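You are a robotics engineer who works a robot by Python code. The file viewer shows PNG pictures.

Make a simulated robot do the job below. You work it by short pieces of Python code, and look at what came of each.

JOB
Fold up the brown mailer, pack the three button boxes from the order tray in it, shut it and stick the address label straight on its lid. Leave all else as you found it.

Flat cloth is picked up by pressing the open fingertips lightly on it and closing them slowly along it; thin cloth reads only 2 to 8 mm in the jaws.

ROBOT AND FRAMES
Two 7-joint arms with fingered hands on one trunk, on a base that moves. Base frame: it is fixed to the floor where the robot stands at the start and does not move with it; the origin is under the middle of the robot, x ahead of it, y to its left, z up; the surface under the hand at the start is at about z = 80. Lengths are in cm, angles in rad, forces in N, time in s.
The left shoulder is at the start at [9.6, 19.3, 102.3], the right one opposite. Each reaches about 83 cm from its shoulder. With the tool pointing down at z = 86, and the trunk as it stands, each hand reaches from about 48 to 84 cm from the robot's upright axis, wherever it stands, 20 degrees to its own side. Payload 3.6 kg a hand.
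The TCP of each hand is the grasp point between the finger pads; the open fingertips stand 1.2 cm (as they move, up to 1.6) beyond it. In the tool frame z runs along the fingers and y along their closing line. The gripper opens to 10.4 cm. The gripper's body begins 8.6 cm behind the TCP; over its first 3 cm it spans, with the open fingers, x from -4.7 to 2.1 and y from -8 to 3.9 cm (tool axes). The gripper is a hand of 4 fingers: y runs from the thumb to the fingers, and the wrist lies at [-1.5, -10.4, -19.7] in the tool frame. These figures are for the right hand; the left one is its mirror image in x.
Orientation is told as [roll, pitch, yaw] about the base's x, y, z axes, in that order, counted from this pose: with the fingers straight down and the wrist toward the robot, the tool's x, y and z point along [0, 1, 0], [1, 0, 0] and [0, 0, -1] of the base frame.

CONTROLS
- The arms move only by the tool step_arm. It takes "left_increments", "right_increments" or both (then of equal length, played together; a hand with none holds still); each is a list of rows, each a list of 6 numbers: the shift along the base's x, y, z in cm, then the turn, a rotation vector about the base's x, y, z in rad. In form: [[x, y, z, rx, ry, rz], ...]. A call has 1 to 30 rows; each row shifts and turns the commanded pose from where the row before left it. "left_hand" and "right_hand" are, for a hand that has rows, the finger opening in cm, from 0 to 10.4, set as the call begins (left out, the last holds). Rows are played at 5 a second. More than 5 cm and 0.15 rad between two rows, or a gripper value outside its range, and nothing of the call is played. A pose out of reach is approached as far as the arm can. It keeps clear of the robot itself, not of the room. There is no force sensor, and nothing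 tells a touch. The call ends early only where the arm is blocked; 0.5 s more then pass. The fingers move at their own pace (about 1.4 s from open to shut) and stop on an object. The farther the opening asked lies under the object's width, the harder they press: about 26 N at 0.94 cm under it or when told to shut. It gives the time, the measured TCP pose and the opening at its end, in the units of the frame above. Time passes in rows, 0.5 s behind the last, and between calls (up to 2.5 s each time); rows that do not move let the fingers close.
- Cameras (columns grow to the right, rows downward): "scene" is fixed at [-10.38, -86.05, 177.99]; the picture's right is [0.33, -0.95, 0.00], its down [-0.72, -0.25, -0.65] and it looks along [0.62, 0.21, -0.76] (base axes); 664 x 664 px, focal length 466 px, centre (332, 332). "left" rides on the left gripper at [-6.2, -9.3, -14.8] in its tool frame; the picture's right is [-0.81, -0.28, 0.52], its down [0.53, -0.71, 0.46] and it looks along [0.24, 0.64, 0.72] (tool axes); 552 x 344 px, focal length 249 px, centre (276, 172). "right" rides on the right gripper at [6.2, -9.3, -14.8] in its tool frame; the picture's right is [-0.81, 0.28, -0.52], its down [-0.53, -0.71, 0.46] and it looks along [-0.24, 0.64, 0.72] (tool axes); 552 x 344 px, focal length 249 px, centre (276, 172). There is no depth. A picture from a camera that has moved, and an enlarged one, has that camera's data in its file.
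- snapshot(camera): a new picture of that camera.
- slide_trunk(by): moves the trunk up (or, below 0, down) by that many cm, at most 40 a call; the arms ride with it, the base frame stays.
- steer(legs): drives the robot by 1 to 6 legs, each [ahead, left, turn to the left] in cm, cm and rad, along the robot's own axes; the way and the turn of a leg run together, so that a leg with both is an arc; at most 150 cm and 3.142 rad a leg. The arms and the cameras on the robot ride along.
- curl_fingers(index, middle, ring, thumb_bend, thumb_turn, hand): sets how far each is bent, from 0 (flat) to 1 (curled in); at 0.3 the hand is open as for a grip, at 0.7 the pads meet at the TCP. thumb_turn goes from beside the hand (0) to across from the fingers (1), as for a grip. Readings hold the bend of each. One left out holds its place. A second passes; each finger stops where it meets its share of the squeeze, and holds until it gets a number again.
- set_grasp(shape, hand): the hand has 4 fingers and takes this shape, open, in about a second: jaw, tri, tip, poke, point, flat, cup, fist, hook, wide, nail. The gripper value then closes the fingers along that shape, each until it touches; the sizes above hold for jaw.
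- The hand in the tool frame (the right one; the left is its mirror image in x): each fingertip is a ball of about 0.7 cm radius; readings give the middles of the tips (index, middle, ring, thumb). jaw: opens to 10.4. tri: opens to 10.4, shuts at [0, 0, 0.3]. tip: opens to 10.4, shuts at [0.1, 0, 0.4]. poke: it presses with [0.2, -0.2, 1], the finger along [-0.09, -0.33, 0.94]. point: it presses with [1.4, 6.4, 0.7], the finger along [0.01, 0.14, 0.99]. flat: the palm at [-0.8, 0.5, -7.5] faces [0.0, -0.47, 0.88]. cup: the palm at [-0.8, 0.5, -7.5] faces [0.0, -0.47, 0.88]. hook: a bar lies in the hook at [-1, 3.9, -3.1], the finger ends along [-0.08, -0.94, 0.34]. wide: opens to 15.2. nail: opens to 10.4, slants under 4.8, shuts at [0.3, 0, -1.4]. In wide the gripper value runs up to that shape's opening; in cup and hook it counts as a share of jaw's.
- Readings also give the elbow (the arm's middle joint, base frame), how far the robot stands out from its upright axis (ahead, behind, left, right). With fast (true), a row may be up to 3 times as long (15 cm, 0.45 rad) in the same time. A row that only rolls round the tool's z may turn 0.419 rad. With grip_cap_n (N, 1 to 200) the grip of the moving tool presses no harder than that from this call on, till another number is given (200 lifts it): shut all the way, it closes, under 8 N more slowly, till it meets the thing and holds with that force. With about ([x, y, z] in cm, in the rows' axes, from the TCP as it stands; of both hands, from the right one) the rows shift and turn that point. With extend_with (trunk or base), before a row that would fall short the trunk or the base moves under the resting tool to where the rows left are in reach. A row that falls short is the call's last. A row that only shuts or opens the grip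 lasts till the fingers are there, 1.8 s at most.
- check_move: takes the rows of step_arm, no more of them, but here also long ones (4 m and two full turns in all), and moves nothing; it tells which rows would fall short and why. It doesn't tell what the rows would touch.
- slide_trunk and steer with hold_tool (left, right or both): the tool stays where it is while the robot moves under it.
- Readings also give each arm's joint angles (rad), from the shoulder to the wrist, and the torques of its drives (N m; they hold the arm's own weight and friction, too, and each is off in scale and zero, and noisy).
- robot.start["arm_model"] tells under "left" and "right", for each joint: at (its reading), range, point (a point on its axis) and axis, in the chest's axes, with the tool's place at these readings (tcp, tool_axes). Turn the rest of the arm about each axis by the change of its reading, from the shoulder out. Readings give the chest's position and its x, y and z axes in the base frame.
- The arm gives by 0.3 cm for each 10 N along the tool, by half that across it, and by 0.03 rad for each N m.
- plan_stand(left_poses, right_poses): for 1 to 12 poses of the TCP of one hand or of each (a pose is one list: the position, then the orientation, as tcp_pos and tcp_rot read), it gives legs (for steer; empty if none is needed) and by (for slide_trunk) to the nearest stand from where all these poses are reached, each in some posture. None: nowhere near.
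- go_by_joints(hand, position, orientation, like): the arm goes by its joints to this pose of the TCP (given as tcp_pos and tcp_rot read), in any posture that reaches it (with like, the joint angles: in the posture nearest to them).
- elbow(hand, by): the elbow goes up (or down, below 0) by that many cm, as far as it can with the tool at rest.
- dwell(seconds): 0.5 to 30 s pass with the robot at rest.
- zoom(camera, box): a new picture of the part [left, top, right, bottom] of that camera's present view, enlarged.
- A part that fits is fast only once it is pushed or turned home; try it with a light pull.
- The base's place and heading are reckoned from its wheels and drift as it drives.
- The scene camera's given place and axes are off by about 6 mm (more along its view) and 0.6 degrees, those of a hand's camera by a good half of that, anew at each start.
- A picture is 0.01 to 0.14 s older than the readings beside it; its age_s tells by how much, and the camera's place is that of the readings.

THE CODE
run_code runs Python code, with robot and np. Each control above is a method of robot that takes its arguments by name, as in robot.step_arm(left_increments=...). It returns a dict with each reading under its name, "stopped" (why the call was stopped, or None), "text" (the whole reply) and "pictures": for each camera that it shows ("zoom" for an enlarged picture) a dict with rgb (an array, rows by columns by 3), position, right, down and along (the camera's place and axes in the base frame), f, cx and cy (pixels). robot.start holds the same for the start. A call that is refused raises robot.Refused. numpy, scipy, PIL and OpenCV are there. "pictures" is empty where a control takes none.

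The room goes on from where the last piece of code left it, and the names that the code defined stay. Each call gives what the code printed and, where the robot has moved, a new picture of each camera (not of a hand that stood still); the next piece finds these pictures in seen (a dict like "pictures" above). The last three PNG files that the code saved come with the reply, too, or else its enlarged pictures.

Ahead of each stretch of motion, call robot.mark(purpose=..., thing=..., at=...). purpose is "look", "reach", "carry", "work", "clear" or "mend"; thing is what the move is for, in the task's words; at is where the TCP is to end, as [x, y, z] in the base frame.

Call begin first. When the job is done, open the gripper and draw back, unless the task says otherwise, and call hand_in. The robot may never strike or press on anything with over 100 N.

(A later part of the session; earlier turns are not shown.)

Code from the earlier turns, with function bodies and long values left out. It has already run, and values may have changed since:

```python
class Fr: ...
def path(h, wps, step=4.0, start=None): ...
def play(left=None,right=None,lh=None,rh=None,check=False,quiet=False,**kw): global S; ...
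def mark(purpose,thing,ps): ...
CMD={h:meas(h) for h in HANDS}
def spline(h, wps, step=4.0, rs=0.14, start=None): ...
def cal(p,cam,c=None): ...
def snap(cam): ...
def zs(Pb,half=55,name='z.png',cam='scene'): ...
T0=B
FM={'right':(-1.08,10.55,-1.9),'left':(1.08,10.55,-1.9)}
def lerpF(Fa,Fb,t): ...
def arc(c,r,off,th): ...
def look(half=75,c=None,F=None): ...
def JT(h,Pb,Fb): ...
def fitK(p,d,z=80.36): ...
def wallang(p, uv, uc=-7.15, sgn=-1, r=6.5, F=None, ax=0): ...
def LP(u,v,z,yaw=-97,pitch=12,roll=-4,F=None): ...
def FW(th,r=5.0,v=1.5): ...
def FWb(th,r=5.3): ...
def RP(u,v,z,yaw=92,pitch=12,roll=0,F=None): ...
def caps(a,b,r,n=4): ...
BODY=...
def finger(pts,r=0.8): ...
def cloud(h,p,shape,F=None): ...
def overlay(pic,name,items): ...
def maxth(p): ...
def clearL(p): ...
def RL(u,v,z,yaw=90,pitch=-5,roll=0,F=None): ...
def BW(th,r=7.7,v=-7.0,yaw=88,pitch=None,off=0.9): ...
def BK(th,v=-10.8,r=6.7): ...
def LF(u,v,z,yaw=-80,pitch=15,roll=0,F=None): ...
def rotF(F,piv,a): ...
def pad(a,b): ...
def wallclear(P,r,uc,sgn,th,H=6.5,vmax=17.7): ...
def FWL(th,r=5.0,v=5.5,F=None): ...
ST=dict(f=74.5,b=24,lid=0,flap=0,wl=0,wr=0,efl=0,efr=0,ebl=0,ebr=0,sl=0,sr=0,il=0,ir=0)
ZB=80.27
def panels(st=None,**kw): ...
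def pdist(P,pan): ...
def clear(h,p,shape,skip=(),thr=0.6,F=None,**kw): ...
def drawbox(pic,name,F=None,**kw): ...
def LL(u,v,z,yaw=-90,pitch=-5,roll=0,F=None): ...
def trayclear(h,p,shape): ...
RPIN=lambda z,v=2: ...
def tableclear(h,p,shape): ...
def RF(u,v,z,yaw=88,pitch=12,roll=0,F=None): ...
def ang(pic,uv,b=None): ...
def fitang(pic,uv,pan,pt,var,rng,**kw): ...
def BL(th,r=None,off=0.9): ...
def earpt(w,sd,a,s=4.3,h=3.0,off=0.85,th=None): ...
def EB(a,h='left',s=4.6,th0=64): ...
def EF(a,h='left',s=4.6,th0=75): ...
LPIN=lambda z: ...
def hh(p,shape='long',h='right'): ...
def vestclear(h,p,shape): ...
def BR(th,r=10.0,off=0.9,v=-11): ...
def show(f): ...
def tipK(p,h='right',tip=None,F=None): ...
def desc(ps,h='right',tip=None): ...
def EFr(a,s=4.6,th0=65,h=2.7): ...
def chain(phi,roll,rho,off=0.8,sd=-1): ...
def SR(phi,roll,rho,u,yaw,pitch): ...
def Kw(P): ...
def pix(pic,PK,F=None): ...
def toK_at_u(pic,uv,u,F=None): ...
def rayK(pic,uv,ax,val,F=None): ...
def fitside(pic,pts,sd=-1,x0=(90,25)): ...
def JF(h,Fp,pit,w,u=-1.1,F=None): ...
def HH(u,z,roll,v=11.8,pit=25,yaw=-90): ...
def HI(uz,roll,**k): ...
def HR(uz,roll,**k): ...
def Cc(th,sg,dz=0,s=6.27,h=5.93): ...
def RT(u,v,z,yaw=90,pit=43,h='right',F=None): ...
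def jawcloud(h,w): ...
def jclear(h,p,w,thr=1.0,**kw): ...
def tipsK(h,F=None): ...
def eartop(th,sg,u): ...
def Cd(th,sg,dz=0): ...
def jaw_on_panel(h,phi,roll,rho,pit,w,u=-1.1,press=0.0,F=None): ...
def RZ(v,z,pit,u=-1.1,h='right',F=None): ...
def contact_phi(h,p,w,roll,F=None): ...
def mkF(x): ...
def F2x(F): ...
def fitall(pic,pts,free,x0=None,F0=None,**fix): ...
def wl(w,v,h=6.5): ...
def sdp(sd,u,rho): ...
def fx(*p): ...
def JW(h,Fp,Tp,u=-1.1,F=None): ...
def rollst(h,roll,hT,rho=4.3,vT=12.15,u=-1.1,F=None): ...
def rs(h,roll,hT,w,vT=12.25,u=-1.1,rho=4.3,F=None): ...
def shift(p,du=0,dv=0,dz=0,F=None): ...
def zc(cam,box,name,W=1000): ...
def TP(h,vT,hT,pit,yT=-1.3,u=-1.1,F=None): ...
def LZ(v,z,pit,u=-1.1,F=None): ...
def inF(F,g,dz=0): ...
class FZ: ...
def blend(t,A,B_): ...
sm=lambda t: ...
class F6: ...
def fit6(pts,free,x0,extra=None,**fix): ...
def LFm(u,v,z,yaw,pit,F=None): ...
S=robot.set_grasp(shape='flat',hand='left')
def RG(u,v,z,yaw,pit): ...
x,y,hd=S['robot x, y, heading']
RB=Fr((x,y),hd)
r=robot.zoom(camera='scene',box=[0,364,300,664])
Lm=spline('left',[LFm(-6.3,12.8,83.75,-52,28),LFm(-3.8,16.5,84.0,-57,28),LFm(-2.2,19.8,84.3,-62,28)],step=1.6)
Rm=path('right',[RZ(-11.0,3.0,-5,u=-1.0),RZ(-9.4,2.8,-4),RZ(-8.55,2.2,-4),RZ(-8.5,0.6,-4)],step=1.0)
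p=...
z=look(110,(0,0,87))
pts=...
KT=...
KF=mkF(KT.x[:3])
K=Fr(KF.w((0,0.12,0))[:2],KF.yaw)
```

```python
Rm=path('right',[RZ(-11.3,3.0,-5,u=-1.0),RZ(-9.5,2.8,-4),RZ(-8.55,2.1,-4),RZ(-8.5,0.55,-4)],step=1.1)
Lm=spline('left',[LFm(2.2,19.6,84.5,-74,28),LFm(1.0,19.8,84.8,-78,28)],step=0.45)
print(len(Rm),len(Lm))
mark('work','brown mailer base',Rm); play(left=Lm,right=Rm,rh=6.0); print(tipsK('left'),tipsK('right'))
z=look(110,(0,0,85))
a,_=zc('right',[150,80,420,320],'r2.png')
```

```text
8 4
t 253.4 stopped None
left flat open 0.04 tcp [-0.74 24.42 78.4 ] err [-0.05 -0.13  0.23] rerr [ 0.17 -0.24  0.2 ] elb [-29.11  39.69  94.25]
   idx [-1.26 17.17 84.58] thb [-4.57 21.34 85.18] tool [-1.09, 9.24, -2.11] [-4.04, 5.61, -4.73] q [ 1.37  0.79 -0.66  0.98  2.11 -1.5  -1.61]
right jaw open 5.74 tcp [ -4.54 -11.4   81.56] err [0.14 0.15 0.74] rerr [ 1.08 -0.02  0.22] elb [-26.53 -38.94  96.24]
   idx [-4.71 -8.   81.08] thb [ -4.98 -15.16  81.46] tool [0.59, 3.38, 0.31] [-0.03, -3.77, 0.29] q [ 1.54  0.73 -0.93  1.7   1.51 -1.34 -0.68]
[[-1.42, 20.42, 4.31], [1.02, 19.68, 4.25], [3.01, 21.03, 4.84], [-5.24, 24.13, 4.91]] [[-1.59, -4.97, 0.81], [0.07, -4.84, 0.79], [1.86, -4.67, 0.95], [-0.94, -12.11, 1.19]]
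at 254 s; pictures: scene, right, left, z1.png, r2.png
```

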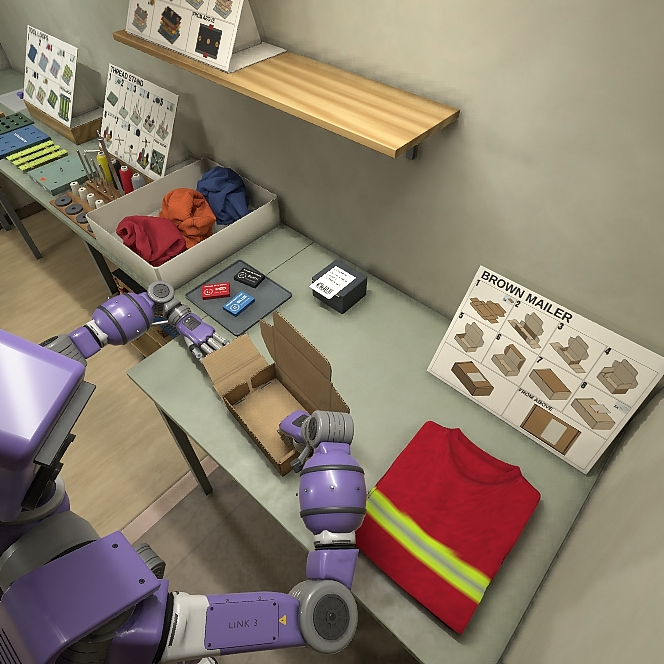

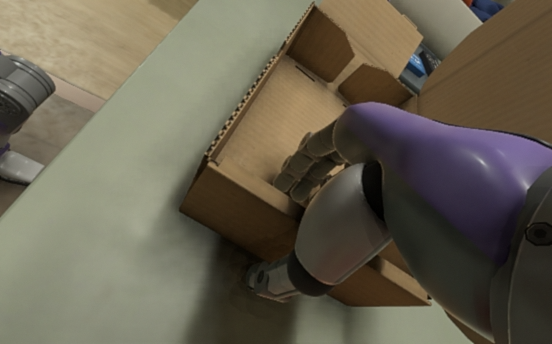

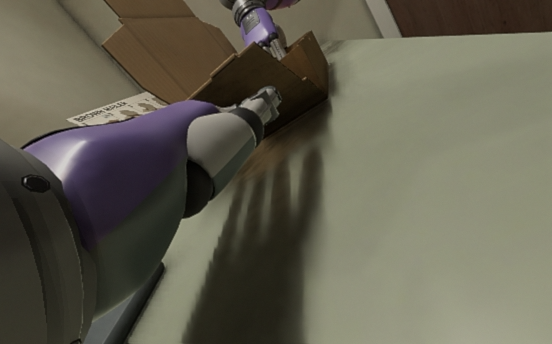

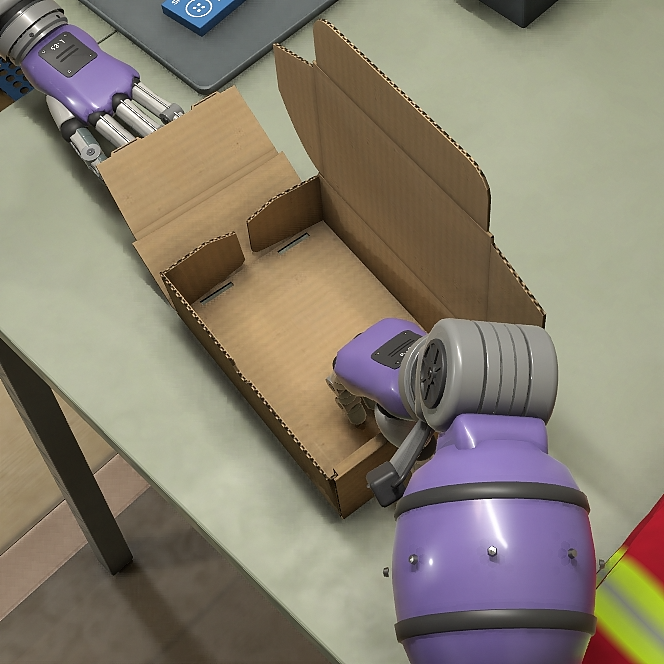

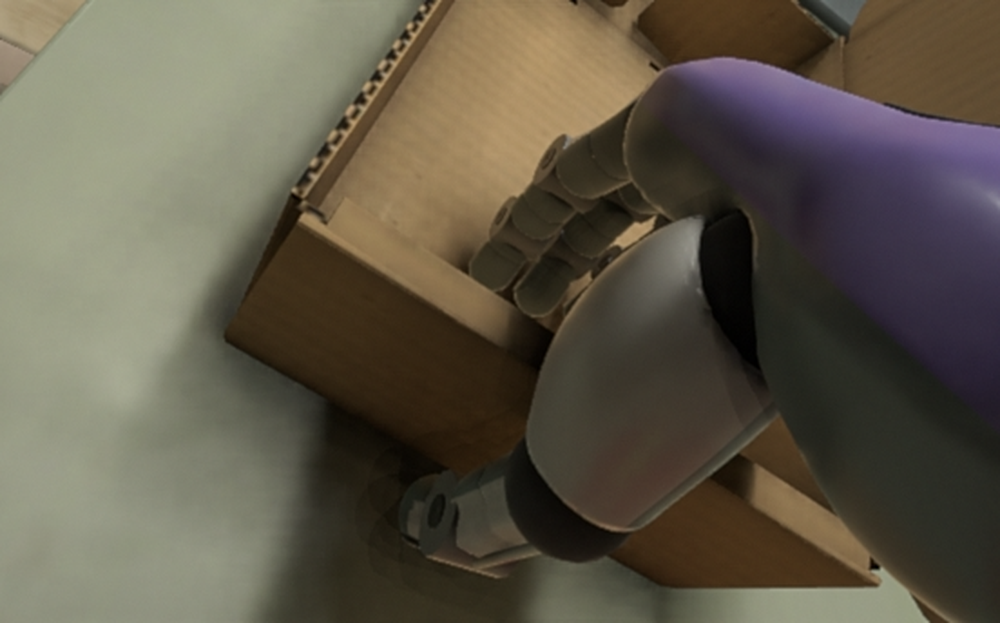

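```python
pts=[(fx(-7.27,-11.35,80.2),(342,520)),(wl('f',-11.03),(334,480)),(wl('f',11.03),(161,274)),(wl('b',11.03),(319,175)),(fx(7.05,11.0,80.36),(323,220)),
     (sdp(1,-6.55,6.3),(98,168)),(sdp(1,6.55,6.3),(234,85)),(fx(3.76,10.64,80.36),(294,244)),(fx(-3.76,10.64,80.36),(216,294)),(sdp(1,-7.27,-6.55),(133,242))]
K=fitall(z,pts,dict(f=86,b=88,phi=30,roll=0))
print(tipsK('left'),tipsK('right'))
ST.update(sl=33,il=3)
```

```text
T0 [-2.3  -2.48 -7.59] {'f': np.float64(87.7), 'b': np.float64(88.5), 'phi': np.float64(37.6), 'roll': np.float64(7.8)} res [1.7, 0.2, -2.8, -1.6, 1.0, -1.0, -1.0, -1.6, 0.1, 1.0, -1.2, -1.5, 0.9, 0.2, -0.4, 0.7, 1.7, 0.7, 0.2, 3.4]
[[-1.56, 19.61, 4.31], [0.87, 18.87, 4.25], [2.87, 20.23, 4.84], [-5.4, 23.31, 4.91]] [[-1.66, -5.79, 0.81], [0.0, -5.65, 0.79], [1.79, -5.47, 0.95], [-0.99, -12.92, 1.19]]
at 254 s; pictures: none, as the robot has not moved
```

```python
def SL(phi,roll,rho,u,yaw,pit):
    v,zz=chain(phi,roll,rho,sd=1); return LFm(u,v,zz,yaw,pit)
La=path('left',[SL(48,9,1.6,0.8,-80,26),SL(60,10,1.6,0.6,-84,22),SL(73,11,1.6,0.4,-88,18),SL(86,12,1.6,0.3,-90,15)],step=2.2)
Lb=spline('left',[SL(70,10,1.6,0.3,-90,15),SL(52,8,1.6,0.2,-90,13),LZ(30.5,4.6,10)],step=2.8,start=La[-1])
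for p in La+Lb: print(np.round(tipK(p,'left',FM['left'])-[0,0,ZB],1),tableclear('left',p,'flat'),trayclear('left',p,'flat'))
play(left=La+Lb,check=True)
mark('work','brown mailer left side wall',La); play(left=La,quiet=True)
mark('reach','brown mailer left inner wall',Lb); play(left=Lb)
z=look(110,(0,5,85))
```

```text
[ 0.8 18.3  5.4] 4.2 (5.9, 84.3)
[ 0.8 17.6  6.3] 5.2 (6.5, 85.4)
[ 0.6 16.1  7.5] 6.8 (7.8, 87.0)
[ 0.4 14.3  8.4] 7.7 (9.5, 87.9)
[ 0.3 12.3  8.9] 8.2 (11.1, 88.3)
[ 0.3 14.6  8.3] 7.6 (9.7, 87.8)
[ 0.2 16.6  6.9] 6.2 (8.2, 86.4)
[ 0.1 18.6  6.8] 6.1 (8.2, 86.3)
[-0.  20.4  8.3] 7.6 (9.7, 87.8)
9 rows: every row is in reach
left fingertips at the last pose, as now bent (base frame): [[47.4, -35.5, 88.7], [48.7, -37.7, 88.4], [51.0, -38.2, 89.1], [47.0, -30.5, 90.7]]
t 257.1 stopped None
left flat open 0.04 tcp [ 0.71 27.77 85.06] err [ 0.07 -0.13  0.19] rerr [-0.13  0.07  0.14] elb [-24.8   38.79 100.48]
   idx [-1.63 19.07 88.81] thb [-3.9  23.64 90.71] tool [-1.19, 9.45, -2.12] [-4.04, 5.61, -4.73] q [ 1.71  0.75 -0.81  0.9   1.88 -1.75 -1.57]
right jaw open 5.96 tcp [ -4.48 -11.24  81.79] err [0.19 0.32 0.97] rerr [ 1.41 -0.18 -0.06] elb [-26.42 -38.77  96.01]
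   idx [-4.6  -7.45 81.22] thb [ -4.94 -14.99  81.67] tool [0.61, 3.76, 0.4] [-0.03, -3.77, 0.29] q [ 1.54  0.73 -0.93  1.7   1.51 -1.34 -0.67]
at 257 s; pictures: scene, left, z1.png
```

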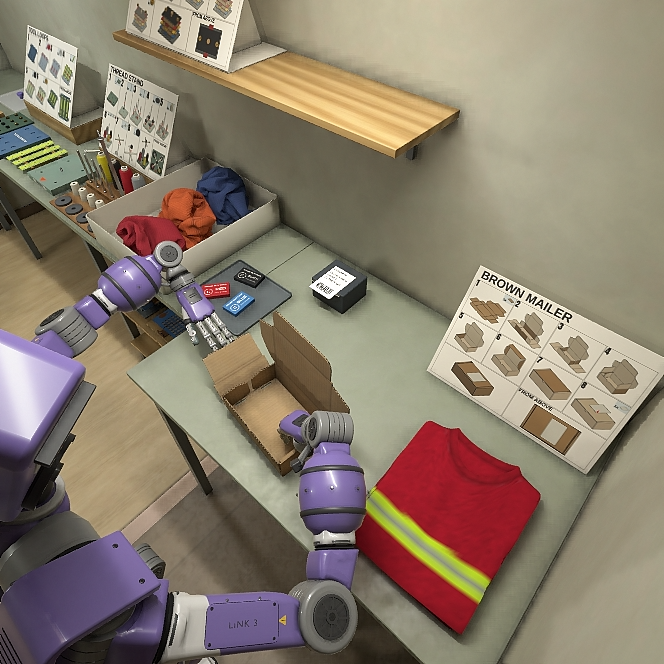

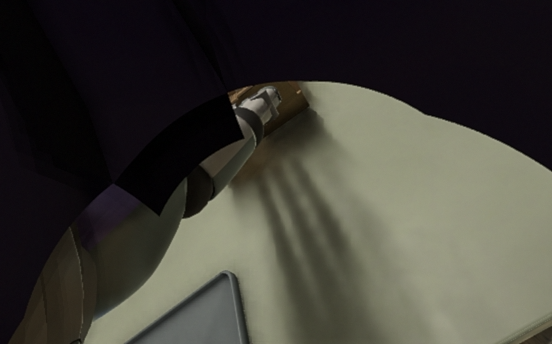

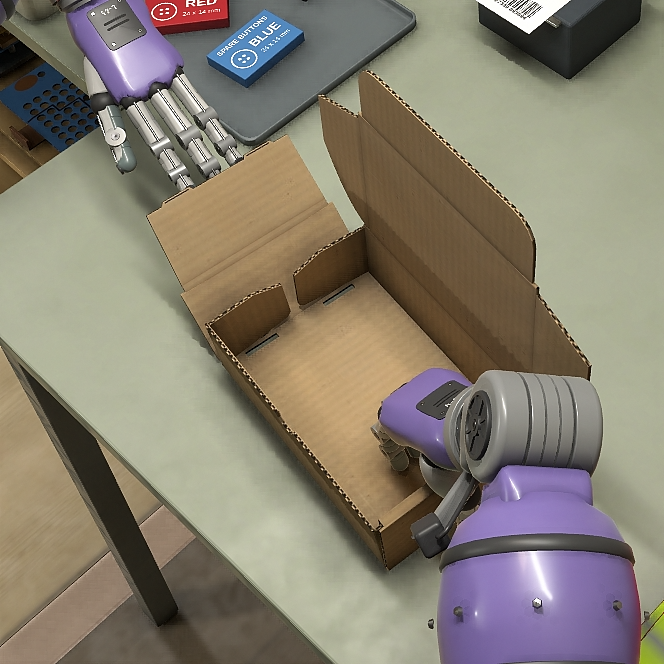

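```python
pts=[(fx(-7.27,-11.35,80.2),(388,572)),(wl('f',-11.03),(379,531)),(wl('f',11.03),(206,325)),(wl('b',11.03),(364,225)),(fx(7.05,11.0,80.36),(368,271)),
     (sdp(1,-6.55,6.3),(147,217)),(sdp(1,6.55,6.3),(287,134)),(fx(3.76,10.64,80.36),(339,294)),(fx(-3.76,10.64,80.36),(262,345)),(sdp(1,-7.27,-6.55),(181,294))]
K=fitall(z,pts,dict(f=86,b=88,phi=50,roll=5))
print(tipsK('left'),tipsK('right'))
```

```text
T0 [-2.25 -2.46 -7.6 ] {'f': np.float64(87.3), 'b': np.float64(88.5), 'phi': np.float64(45.5), 'roll': np.float64(7.2)} res [1.1, -1.2, -2.9, -1.6, 1.1, -1.0, -0.5, -0.9, 0.6, 0.7, -0.0, 0.2, -0.2, 0.9, 0.1, 1.4, 1.2, 0.5, -0.0, 2.1]
[[-2.23, 21.42, 8.54], [-0.12, 20.32, 8.61], [2.33, 21.15, 8.87], [-5.09, 25.65, 10.44]] [[-1.67, -5.26, 0.95], [-0.04, -5.2, 0.94], [1.8, -5.34, 1.21], [-1.01, -12.78, 1.4]]
at 257 s; pictures: none, as the robot has not moved
```

```python
ST.update(sl=45.5,il=7,f=87.3,b=88.5)
S=robot.set_grasp(shape='jaw',hand='left')
def jawcloud(h,w):
    pts=[list(x) for x in BODY]
    def two(m,t,l1,l2,sg):
        m=np.array(m);t=np.array(t);d=t-m;L=np.linalg.norm(d);a=np.arccos(np.clip((l1*l1+L*L-l2*l2)/(2*l1*L),-1,1));b=np.arctan2(d[1],d[0])-sg*a
        return m+l1*np.array([np.cos(b),np.sin(b)])
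    y=w/2+0.7; zt=0.36
    for x0,x1,my,l1,l2,dz in ((1.1,0.6,2.5,4.3,4.0,0),(-1.1,-1.1,2.8,4.6,4.2,0.05),(-3.3,-2.8,2.3,4.3,4.0,-0.35)):
        m=(my,-6.3);t=(y,zt+dz);k=two(m,t,l1,l2,1)
        for s in (0,.5,1): pts.append([x0+(x1-x0)*s*.5,*(np.array(m)*(1-s)+k*s),0.85])
        for s in (.33,.66,1): pts.append([x0+(x1-x0)*(.5+.5*s),*(k*(1-s)+np.array(t)*s),0.8 if s<1 else 0.7])
    m=(-3.3,-9.0);t=(-y,zt-0.1);k=two(m,t,5.5,4.9,-1)
    for s in (0,.5,.85): pts.append([0.3,*(np.array(m)*(1-s)+k*s),1.5])
    for s in (0,.33,.66,1): pts.append([0,*(k*(1-s)+np.array(t)*s),0.85 if s<1 else 0.7])
    return np.array(pts,float)
W=[(28,4.2,16),(24.6,3.8,22),(22.3,4.7,27),(19.9,6.0,33),(17.2,7.3,39),(14.6,8.4,43),(12.9,8.9,46),(11.6,8.9,46),(10.55,8.4,43),(9.9,7.7,35),(9.55,7.0,26)]
for x in W:
    p=LZ(*x); print(x,contact_phi('left',p,5.0,9) if x[0]>14 else '',jclear('left',p,5.0)[1],np.round(K.l(p[0]+p[1]@np.array([0,3.2,0.36]))-[0,0,ZB],1),np.round(K.l(p[0]+p[1]@np.array([0,-3.2,0.3]))-[0,0,ZB],1))
Lc=path('left',[LZ(*x) for x in W],step=2.6); print(len(Lc))
play(left=Lc,check=True)
```

```text
(28, 4.2, 16) (np.float64(32.5), np.float64(6.6)) 2.5 [-1.1 24.8  4.7] [-1.1 31.   3. ]
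(24.6, 3.8, 22) (np.float64(44.0), np.float64(5.0)) 1.8 [-1.1 21.5  4.7] [-1.1 27.5  2.3]
(22.3, 4.7, 27) (np.float64(54.5), np.float64(4.6)) 2.4 [-1.1 19.3  5.8] [-1.1 25.   3. ]
(19.9, 6.0, 33) (np.float64(65.5), np.float64(5.2)) 3.4 [-1.1 17.   7.4] [-1.1 22.4  4. ]
(17.2, 7.3, 39) (np.float64(76.0), np.float64(6.2)) 4.5 [-1.1 14.5  9. ] [-1.1 19.5  5.1]
(14.6, 8.4, 43) (np.float64(87.5), np.float64(3.0)) 5.4 [-1.1 12.  10.3] [-1.1 16.7  6. ]
(12.9, 8.9, 46)  5.8 [-1.1 10.4 11. ] [-1.1 14.9  6.4]
(11.6, 8.9, 46)  5.8 [-1.1  9.1 11. ] [-1.1 13.6  6.4]
(10.55, 8.4, 43)  5.4 [-1.1  8.  10.3] [-1.1 12.7  6. ]
(9.9, 7.7, 35)  5.1 [-1.1  7.1  9.2] [-1.1 12.3  5.6]
(9.55, 7.0, 26)  4.8 [-1.1  6.5  8.1] [-1.1 12.3  5.3]
16
16 rows: every row is in reach
left fingertips at the last pose, as now bent (base frame): [[38.8, -50.9, 89.8], [40.2, -51.9, 89.7], [41.8, -52.6, 90.1], [44.8, -42.0, 84.7]]
at 260 s; pictures: scene, left
```

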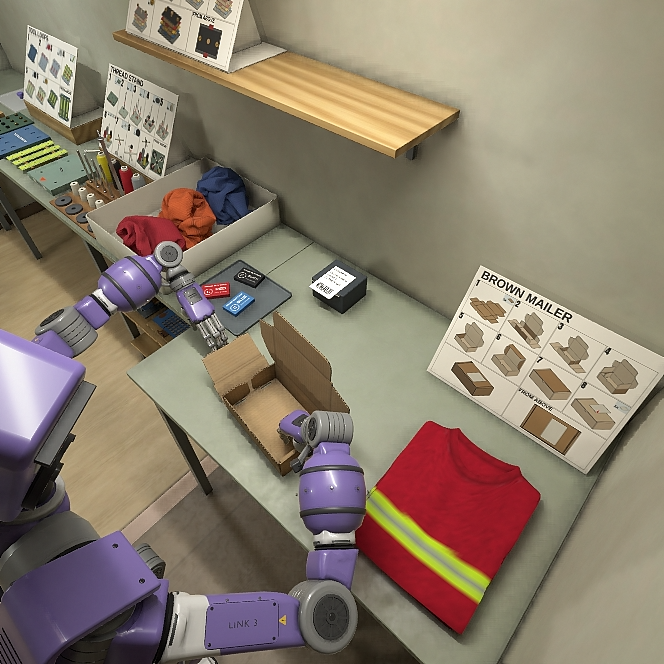

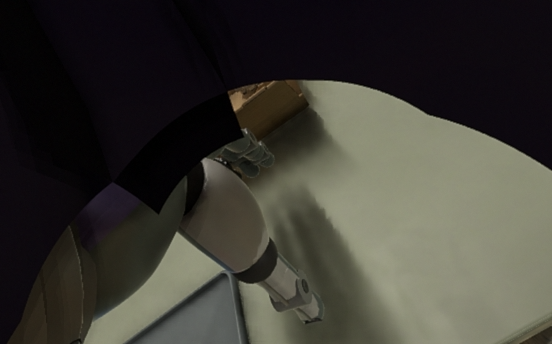

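```python
W=[(28.6,4.3,14),(26.6,4.0,18),(24.6,3.8,22),(22.3,4.6,27),(19.9,5.7,33),(17.2,6.8,39),(14.6,8.1,43),(12.9,8.7,46),(11.6,8.8,46),(10.55,8.3,43),(9.9,7.6,35),(9.5,6.9,25)]
Lc=path('left',[LZ(*x) for x in W],step=2.6)
mark('work','brown mailer left inner wall',Lc); play(left=Lc,lh=5.0,grip_cap_n=200); print(tipsK('left'),tipsK('right'))
z=look(90,(0,3,85))
a,_=zc('right',[230,0,450,170],'r2.png')
```

```text
t 263.4 stopped None
left jaw open 4.95 tcp [-2.06  7.   87.54] err [ 0.02 -0.1   0.37] rerr [ 0.06 -0.16  0.17] elb [-24.56  35.57  95.58]
   idx [-3.06  4.05 88.52] thb [-1.5   9.8  85.88] tool [-0.6, 3.18, 0.4] [0.19, -3.28, 0.31] q [ 1.56  0.63 -0.82  1.36  2.02 -1.37 -1.2 ]
right jaw open 5.97 tcp [ -4.48 -11.24  81.81] err [0.19 0.32 0.99] rerr [ 1.41 -0.18 -0.06] elb [-26.42 -38.77  96.01]
   idx [-4.56 -7.52 81.23] thb [ -4.94 -14.99  81.69] tool [0.56, 3.7, 0.41] [-0.03, -3.77, 0.29] q [ 1.54  0.73 -0.93  1.7   1.51 -1.34 -0.67]
[[-1.66, 6.34, 8.25], [-0.0, 6.35, 8.3], [1.7, 6.41, 8.65], [-0.88, 12.24, 5.61]] [[-1.62, -5.32, 0.96], [0.09, -5.41, 0.96], [1.8, -5.34, 1.23], [-1.01, -12.78, 1.42]]
at 263 s; pictures: scene, left, z1.png, r2.png
```

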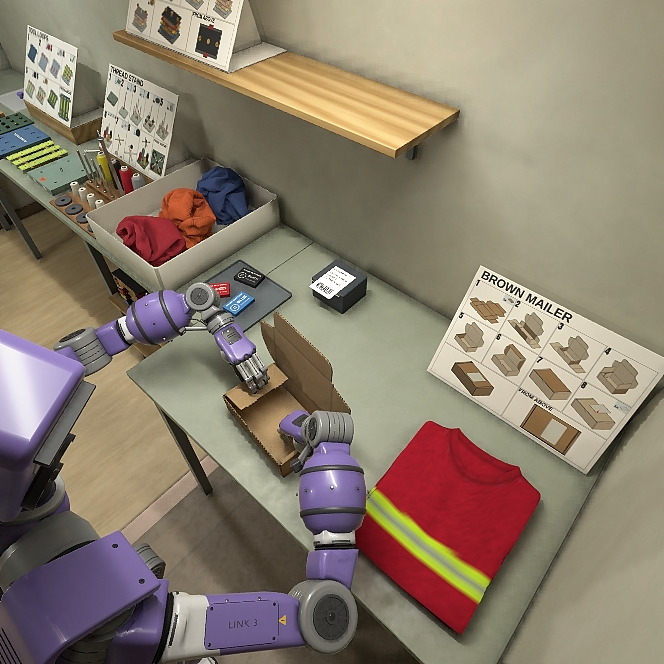

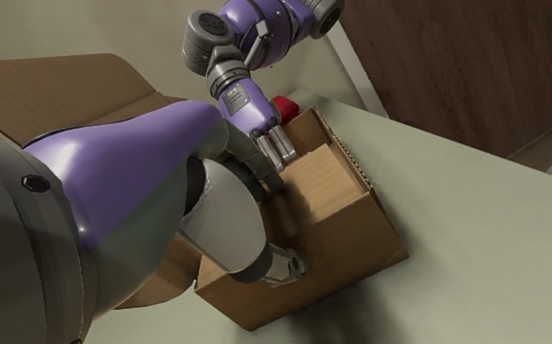

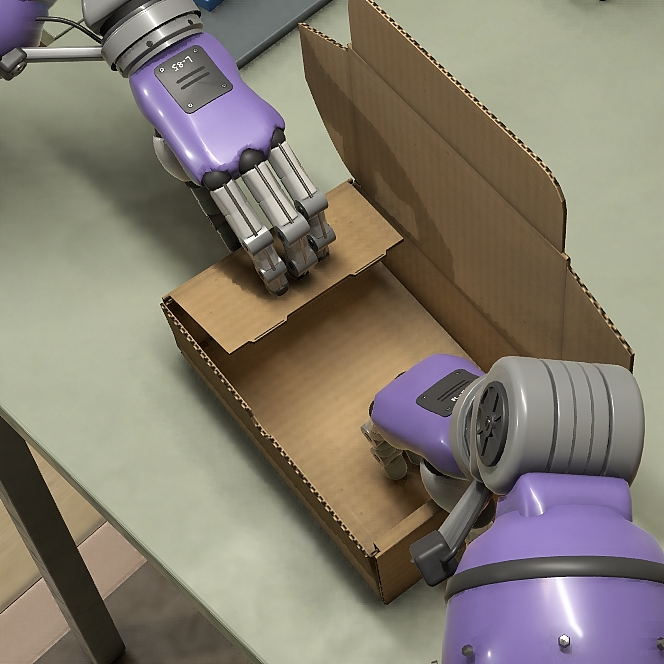

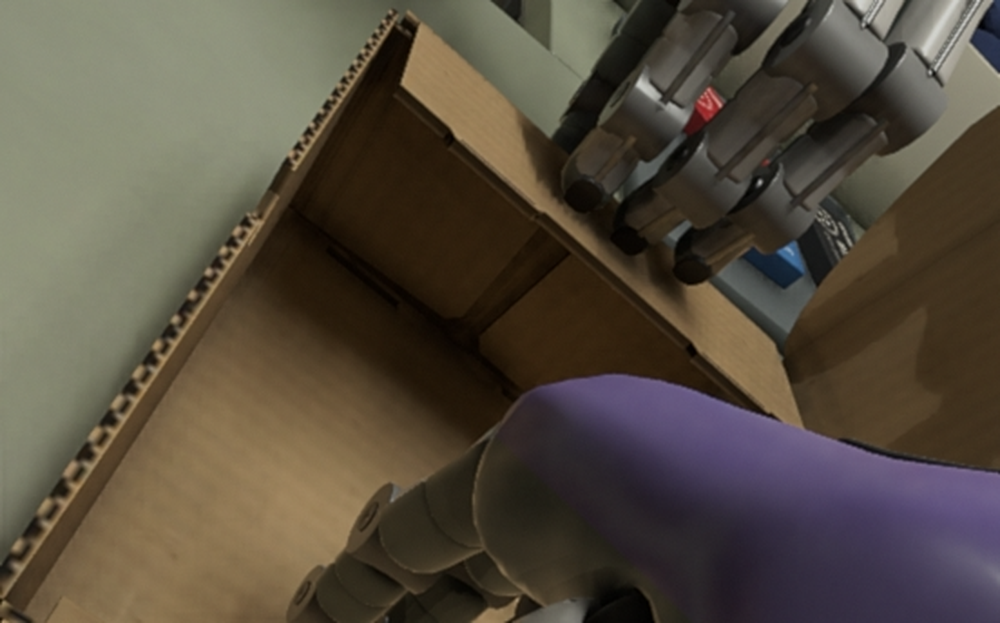

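```python
h='left'
A_=path(h,[rs(h,92,5.35,4.5),rs(h,106,5.0,4.5),rs(h,120,4.6,4.5)],step=1.2)
mark('work','brown mailer left inner wall',A_); play(left=A_,lh=4.5,quiet=True); print(tipsK(h))
play(left=[rs(h,132,4.2,3.1),rs(h,142,3.85,3.1),rs(h,150,3.5,3.1)],lh=3.1,quiet=True); print(tipsK(h))
rows=[TP(h,12.4,3.0,-6,yT=-1.5),TP(h,12.35,2.8,-2),TP(h,12.35,2.6,4),TP(h,12.35,2.45,9),TP(h,12.35,2.45,9),TP(h,12.35,2.45,9)]
play(left=rows,lh=0.0); print(tipsK(h))
a,_=zc('right',[230,0,450,170],'r2.png')
z=look(70,(0,6,84))
```

```text
[[-1.65, 6.19, 5.31], [0.02, 6.42, 5.29], [1.57, 6.2, 5.77], [-1.11, 12.15, 4.7]]
[[-1.61, 7.39, 3.56], [0.08, 7.23, 3.56], [1.66, 7.49, 3.88], [-1.01, 11.84, 3.95]]
t 267.1 stopped None
left jaw open 2.56 tcp [-1.91  8.49 83.25] err [-0.04 -0.2   0.13] rerr [-0.03 -0.28 -0.08] elb [-23.76  35.35  97.2 ]
   idx [-2.73  6.43 83.16] thb [-1.85  9.59 82.99] tool [-0.53, 2.11, 0.42] [-0.08, -1.12, 0.09] q [ 1.63  0.64 -0.96  1.41  1.82 -1.38 -1.11]
right jaw open 6.09 tcp [ -4.46 -11.21  81.78] err [0.21 0.35 0.96] rerr [ 1.48 -0.54  0.19] elb [-26.42 -38.77  96.01]
   idx [-4.55 -7.43 81.21] thb [ -4.91 -14.96  81.65] tool [0.57, 3.76, 0.41] [-0.03, -3.77, 0.29] q [ 1.54  0.73 -0.93  1.7   1.51 -1.33 -0.67]
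[[-1.65, 8.75, 2.89], [-0.09, 8.64, 3.02], [1.62, 8.65, 3.33], [-1.19, 11.99, 2.72]]
at 267 s; pictures: scene, left, r2.png, z1.png
```

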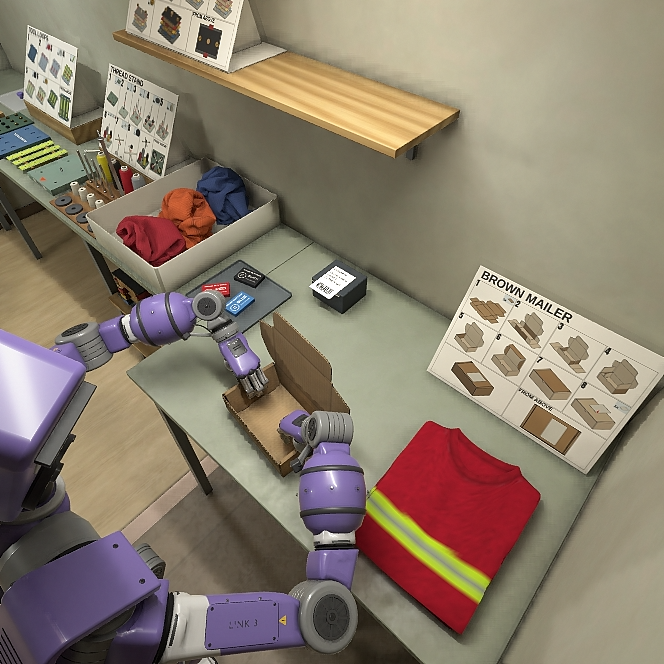

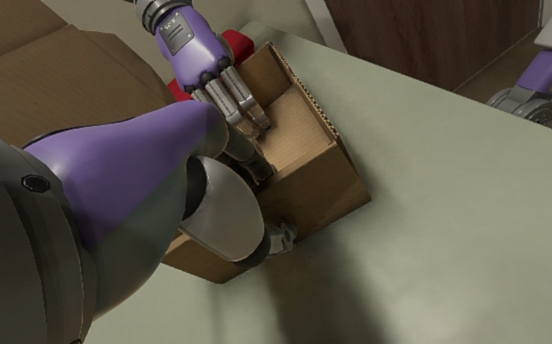

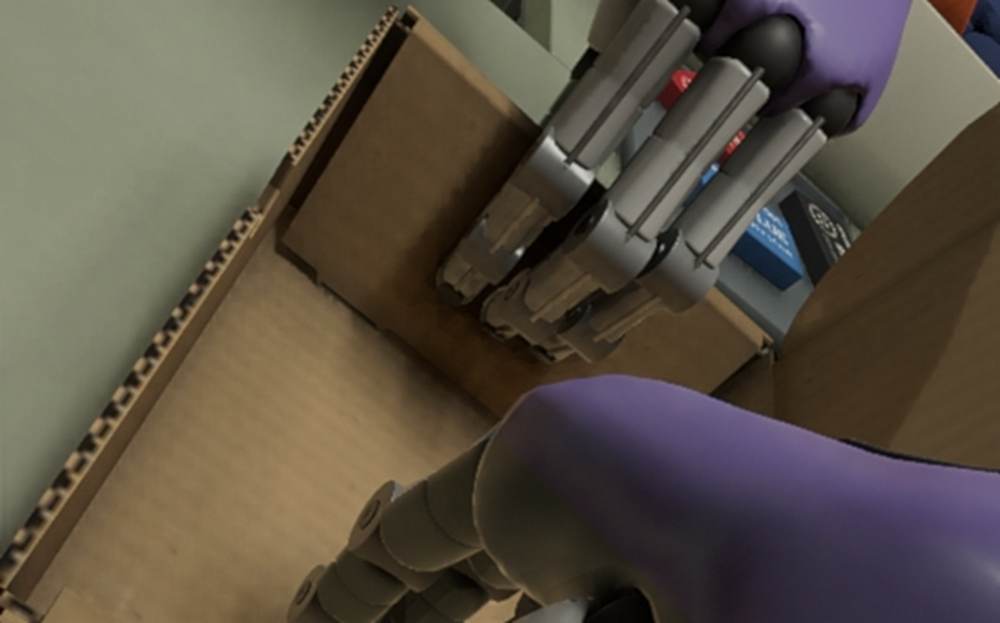

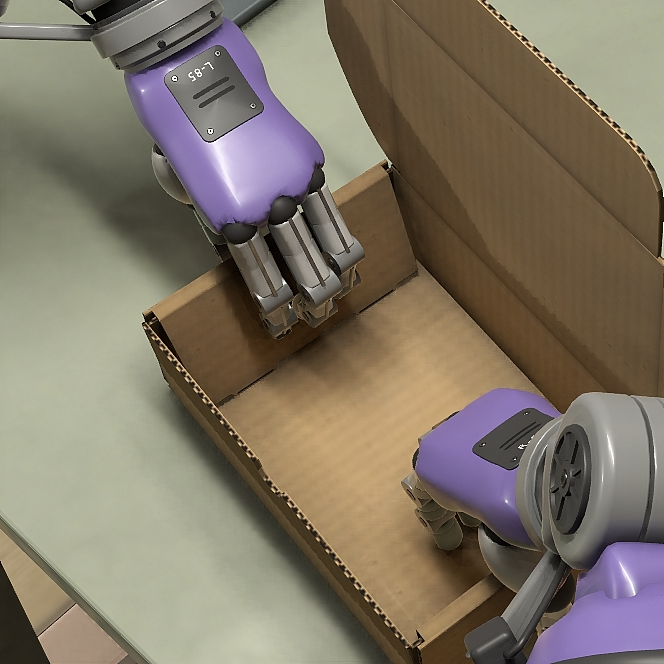

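```python
rows=[TP(h,12.35,2.4,14),TP(h,12.35,2.3,19),TP(h,12.35,2.2,24),TP(h,12.35,2.2,24),TP(h,12.35,2.2,24)]
play(left=rows,lh=0.0); print(tipsK(h))
a,_=zc('right',[230,0,450,170],'r2.png')
z=look(70,(0,6,84))
```

```text
t 268.6 stopped None
left jaw open 2.16 tcp [-2.03  8.62 83.18] err [-0.18 -0.22 -0.  ] rerr [ 0.4  -0.   -0.27] elb [-25.21  35.6   94.57]
   idx [-2.92  6.69 83.52] thb [-2.03  9.36 82.9 ] tool [-0.61, 2.0, 0.5] [-0.1, -0.79, -0.04] q [ 1.51  0.63 -0.83  1.29  2.01 -1.39 -1.3 ]
right jaw open 5.97 tcp [ -4.45 -11.22  81.69] err [0.22 0.33 0.87] rerr [ 1.62 -0.38  0.23] elb [-26.27 -38.7   96.13]
   idx [-4.56 -7.37 81.12] thb [ -4.9  -14.98  81.55] tool [0.59, 3.83, 0.41] [-0.03, -3.77, 0.29] q [ 1.54  0.73 -0.93  1.7   1.51 -1.33 -0.67]
[[-1.87, 8.97, 3.25], [-0.12, 8.85, 3.42], [1.48, 8.9, 3.8], [-1.35, 11.74, 2.63]]
at 269 s; pictures: scene, left, r2.png, z1.png
```

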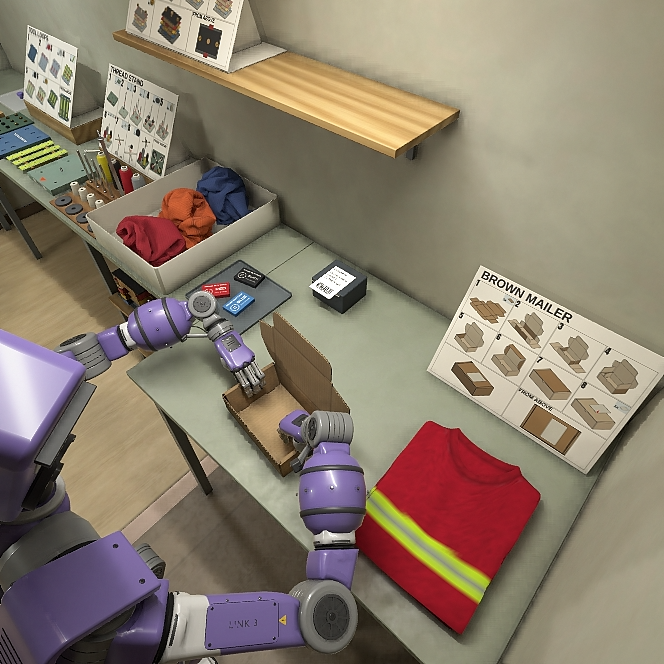

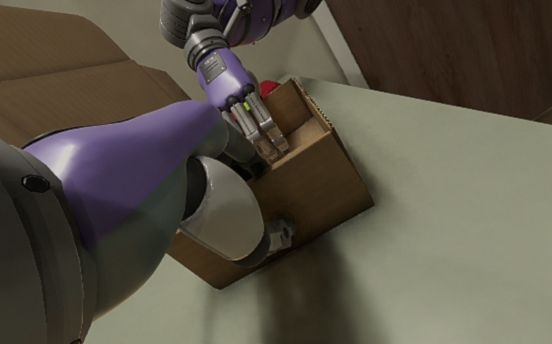

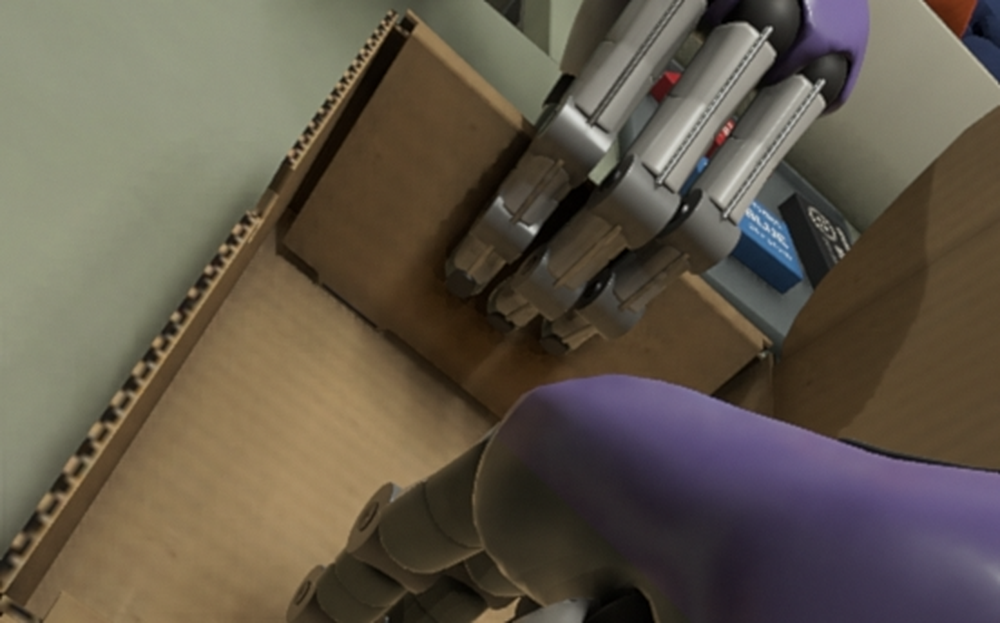

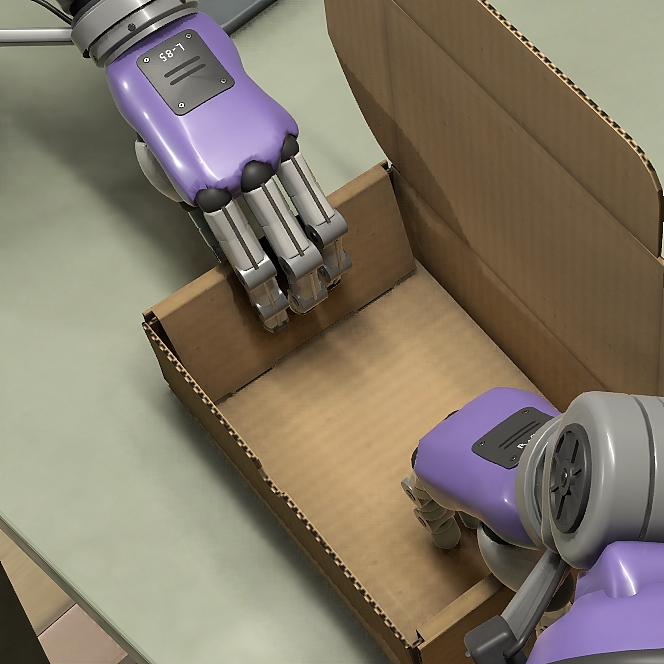

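```python
mark('mend','brown mailer left inner wall',[TP(h,12.2,2.0,-10,yT=-2.0)])
rows=[TP(h,12.3,2.4,14,yT=-1.9),TP(h,12.25,2.3,6,yT=-2.0),TP(h,12.25,2.1,-2,yT=-2.0),TP(h,12.25,1.8,-9,yT=-2.0)]
play(left=rows,lh=2.6,quiet=True); print(tipsK(h),S['left_opening'])
rows=[TP(h,12.3,1.8,-9,yT=-1.7)]*4
play(left=rows,lh=0.0,quiet=True); print(tipsK(h),S['left_opening'])
if np.mean([t[1] for t in tipsK(h)[:2]])<9.7:
    rows=[TP(h,12.35,1.6,-3),TP(h,12.35,1.45,3),TP(h,12.35,1.3,9),TP(h,12.35,1.3,9),TP(h,12.35,1.3,9)]
    play(left=rows,lh=0.0); print(tipsK(h))
a,_=zc('right',[230,0,450,170],'r2.png')
z=look(70,(0,6,84))
```

```text
Traceback (most recent call last):
  File "code174", line 4, in <module>
    play(left=rows,lh=2.6,quiet=True); print(tipsK(h),S['left_opening'])
    ~~~~^^^^^^^^^^^^^^^^^^^^^^^^^^^^^
  File "code9", line 50, in play
    S=robot.step_arm(**a,**kw)
Refused: row 1 steps farther than a row can; nothing moved
at 269 s; pictures: scene
```

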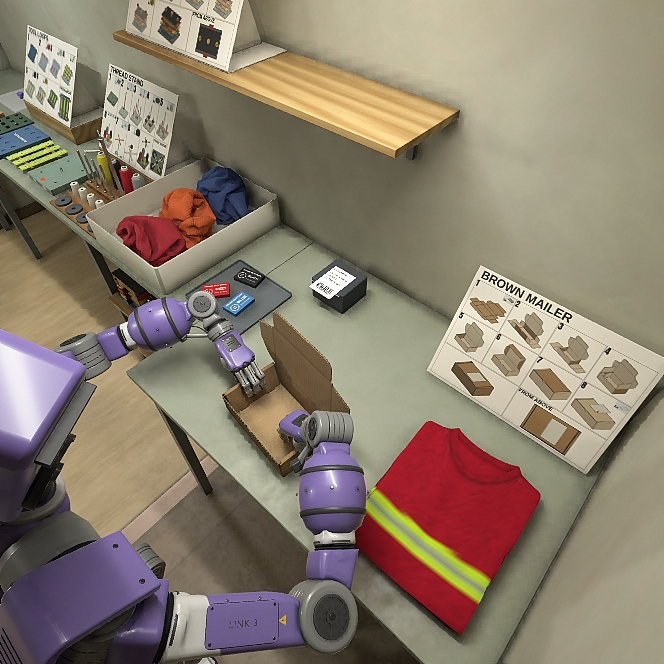

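```python
rows=path(h,[TP(h,12.3,2.4,16,yT=-1.9),TP(h,12.25,2.3,8,yT=-2.0),TP(h,12.25,2.1,0,yT=-2.0),TP(h,12.25,1.8,-8,yT=-2.0)],step=3)
play(left=rows,lh=2.6,quiet=True); print(tipsK(h),S['left_opening'])
rows=[TP(h,12.3,1.8,-8,yT=-1.7)]*4
play(left=rows,lh=0.0,quiet=True); print(tipsK(h),S['left_opening'])
if np.mean([t[1] for t in tipsK(h)[:2]])<9.7:
    rows=[TP(h,12.35,1.6,-3),TP(h,12.35,1.45,3),TP(h,12.35,1.3,9),TP(h,12.35,1.3,9),TP(h,12.35,1.3,9)]
    play(left=rows,lh=0.0); print(tipsK(h))
a,_=zc('right',[230,0,450,170],'r2.png')
z=look(70,(0,6,84))
```

```text
[[-1.65, 7.94, 1.31], [-0.01, 7.83, 1.29], [1.62, 8.0, 1.69], [-1.08, 11.59, 1.95]] 2.64
[[-1.78, 9.69, 1.49], [0.1, 9.62, 1.51], [1.65, 9.44, 1.89], [-1.11, 11.46, 2.04]] 1.33
t 272.9 stopped None
left jaw open 1.25 tcp [-1.85  8.68 81.98] err [ 0.02 -0.01  0.01] rerr [ 0.23 -0.03 -0.19] elb [-23.83  35.32  96.78]
   idx [-2.52  7.36 81.8 ] thb [-1.92  9.05 81.93] tool [-0.48, 1.36, 0.39] [-0.11, -0.36, 0.0] q [ 1.62  0.64 -0.98  1.39  1.83 -1.36 -1.13]
right jaw open 5.99 tcp [ -4.48 -11.42  81.71] err [0.2  0.14 0.89] rerr [ 1.22 -0.33  0.18] elb [-26.35 -39.06  96.06]
   idx [-4.54 -7.73 81.11] thb [ -4.92 -15.17  81.6 ] tool [0.53, 3.68, 0.42] [-0.03, -3.77, 0.29] q [ 1.54  0.73 -0.93  1.7   1.51 -1.34 -0.67]
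[[-1.57, 9.69, 1.53], [0.0, 9.6, 1.61], [1.71, 9.55, 1.93], [-1.19, 11.45, 1.66]]
at 273 s; pictures: scene, left, r2.png, z1.png
```

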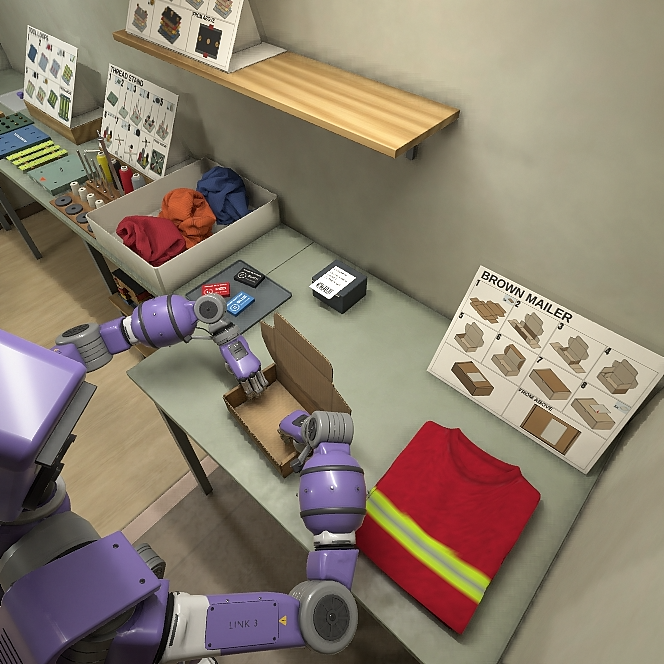

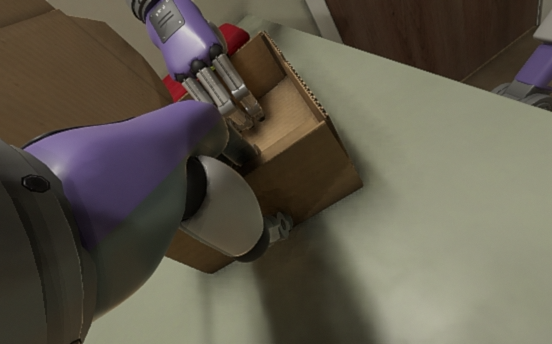

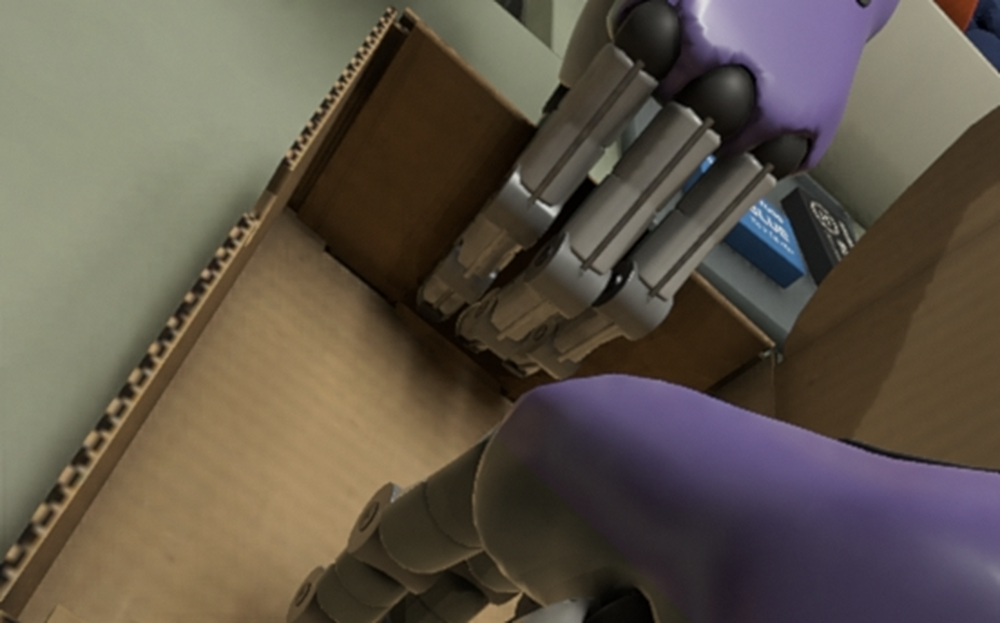

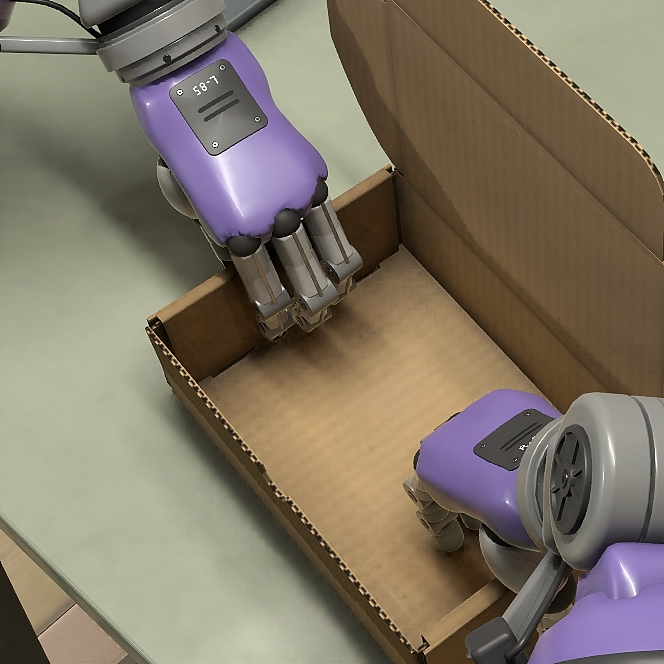

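```python
print(np.round(K.l(CMD[h][0])-[0,0,ZB],2))
rows=[LZ(11.0,1.55,3),LZ(10.9,1.3,-4),LZ(10.85,1.1,-8)]
mark('work','brown mailer left inner wall',rows); play(left=rows,lh=0.0,quiet=True); print(tipsK(h))
rows=[LZ(10.7,1.9,-6),LZ(10.6,3.5,-4),LZ(10.6,5.5,-2),LZ(10.6,7.5,0),LZ(10.6,9.5,0)]
mark('clear','brown mailer left side wall',rows); play(left=rows,lh=4.0); print(tipsK(h))
a,_=zc('right',[270,10,420,120],'r2.png')
z=look(32,(0,10,82))
```

```text
[-1.1 11.1  1.7]
[[-1.62, 9.66, 1.39], [0.05, 9.65, 1.47], [1.81, 9.65, 1.71], [-1.09, 11.51, 1.82]]
t 275.4 stopped None
left jaw open 4.01 tcp [-1.94  8.15 90.03] err [-0.   -0.05  0.26] rerr [ 0.2  -0.2  -0.01] elb [-21.5   34.4  101.13]
   idx [-2.9   5.49 89.55] thb [-1.55 10.93 89.78] tool [-0.6, 2.76, 0.47] [0.02, -2.81, 0.26] q [ 1.81  0.6  -1.01  1.46  1.76 -1.5  -0.91]
right jaw open 5.99 tcp [ -4.46 -11.39  81.72] err [0.22 0.17 0.9 ] rerr [ 1.25 -0.51  0.02] elb [-26.13 -38.77  95.98]
   idx [-4.51 -7.7  81.12] thb [ -4.92 -15.14  81.61] tool [0.53, 3.68, 0.42] [-0.03, -3.77, 0.29] q [ 1.54  0.73 -0.93  1.7   1.51 -1.33 -0.67]
[[-1.69, 7.79, 9.28], [0.01, 7.79, 9.44], [1.66, 7.78, 9.7], [-1.07, 13.36, 9.51]]
at 275 s; pictures: scene, left, r2.png, z1.png
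```

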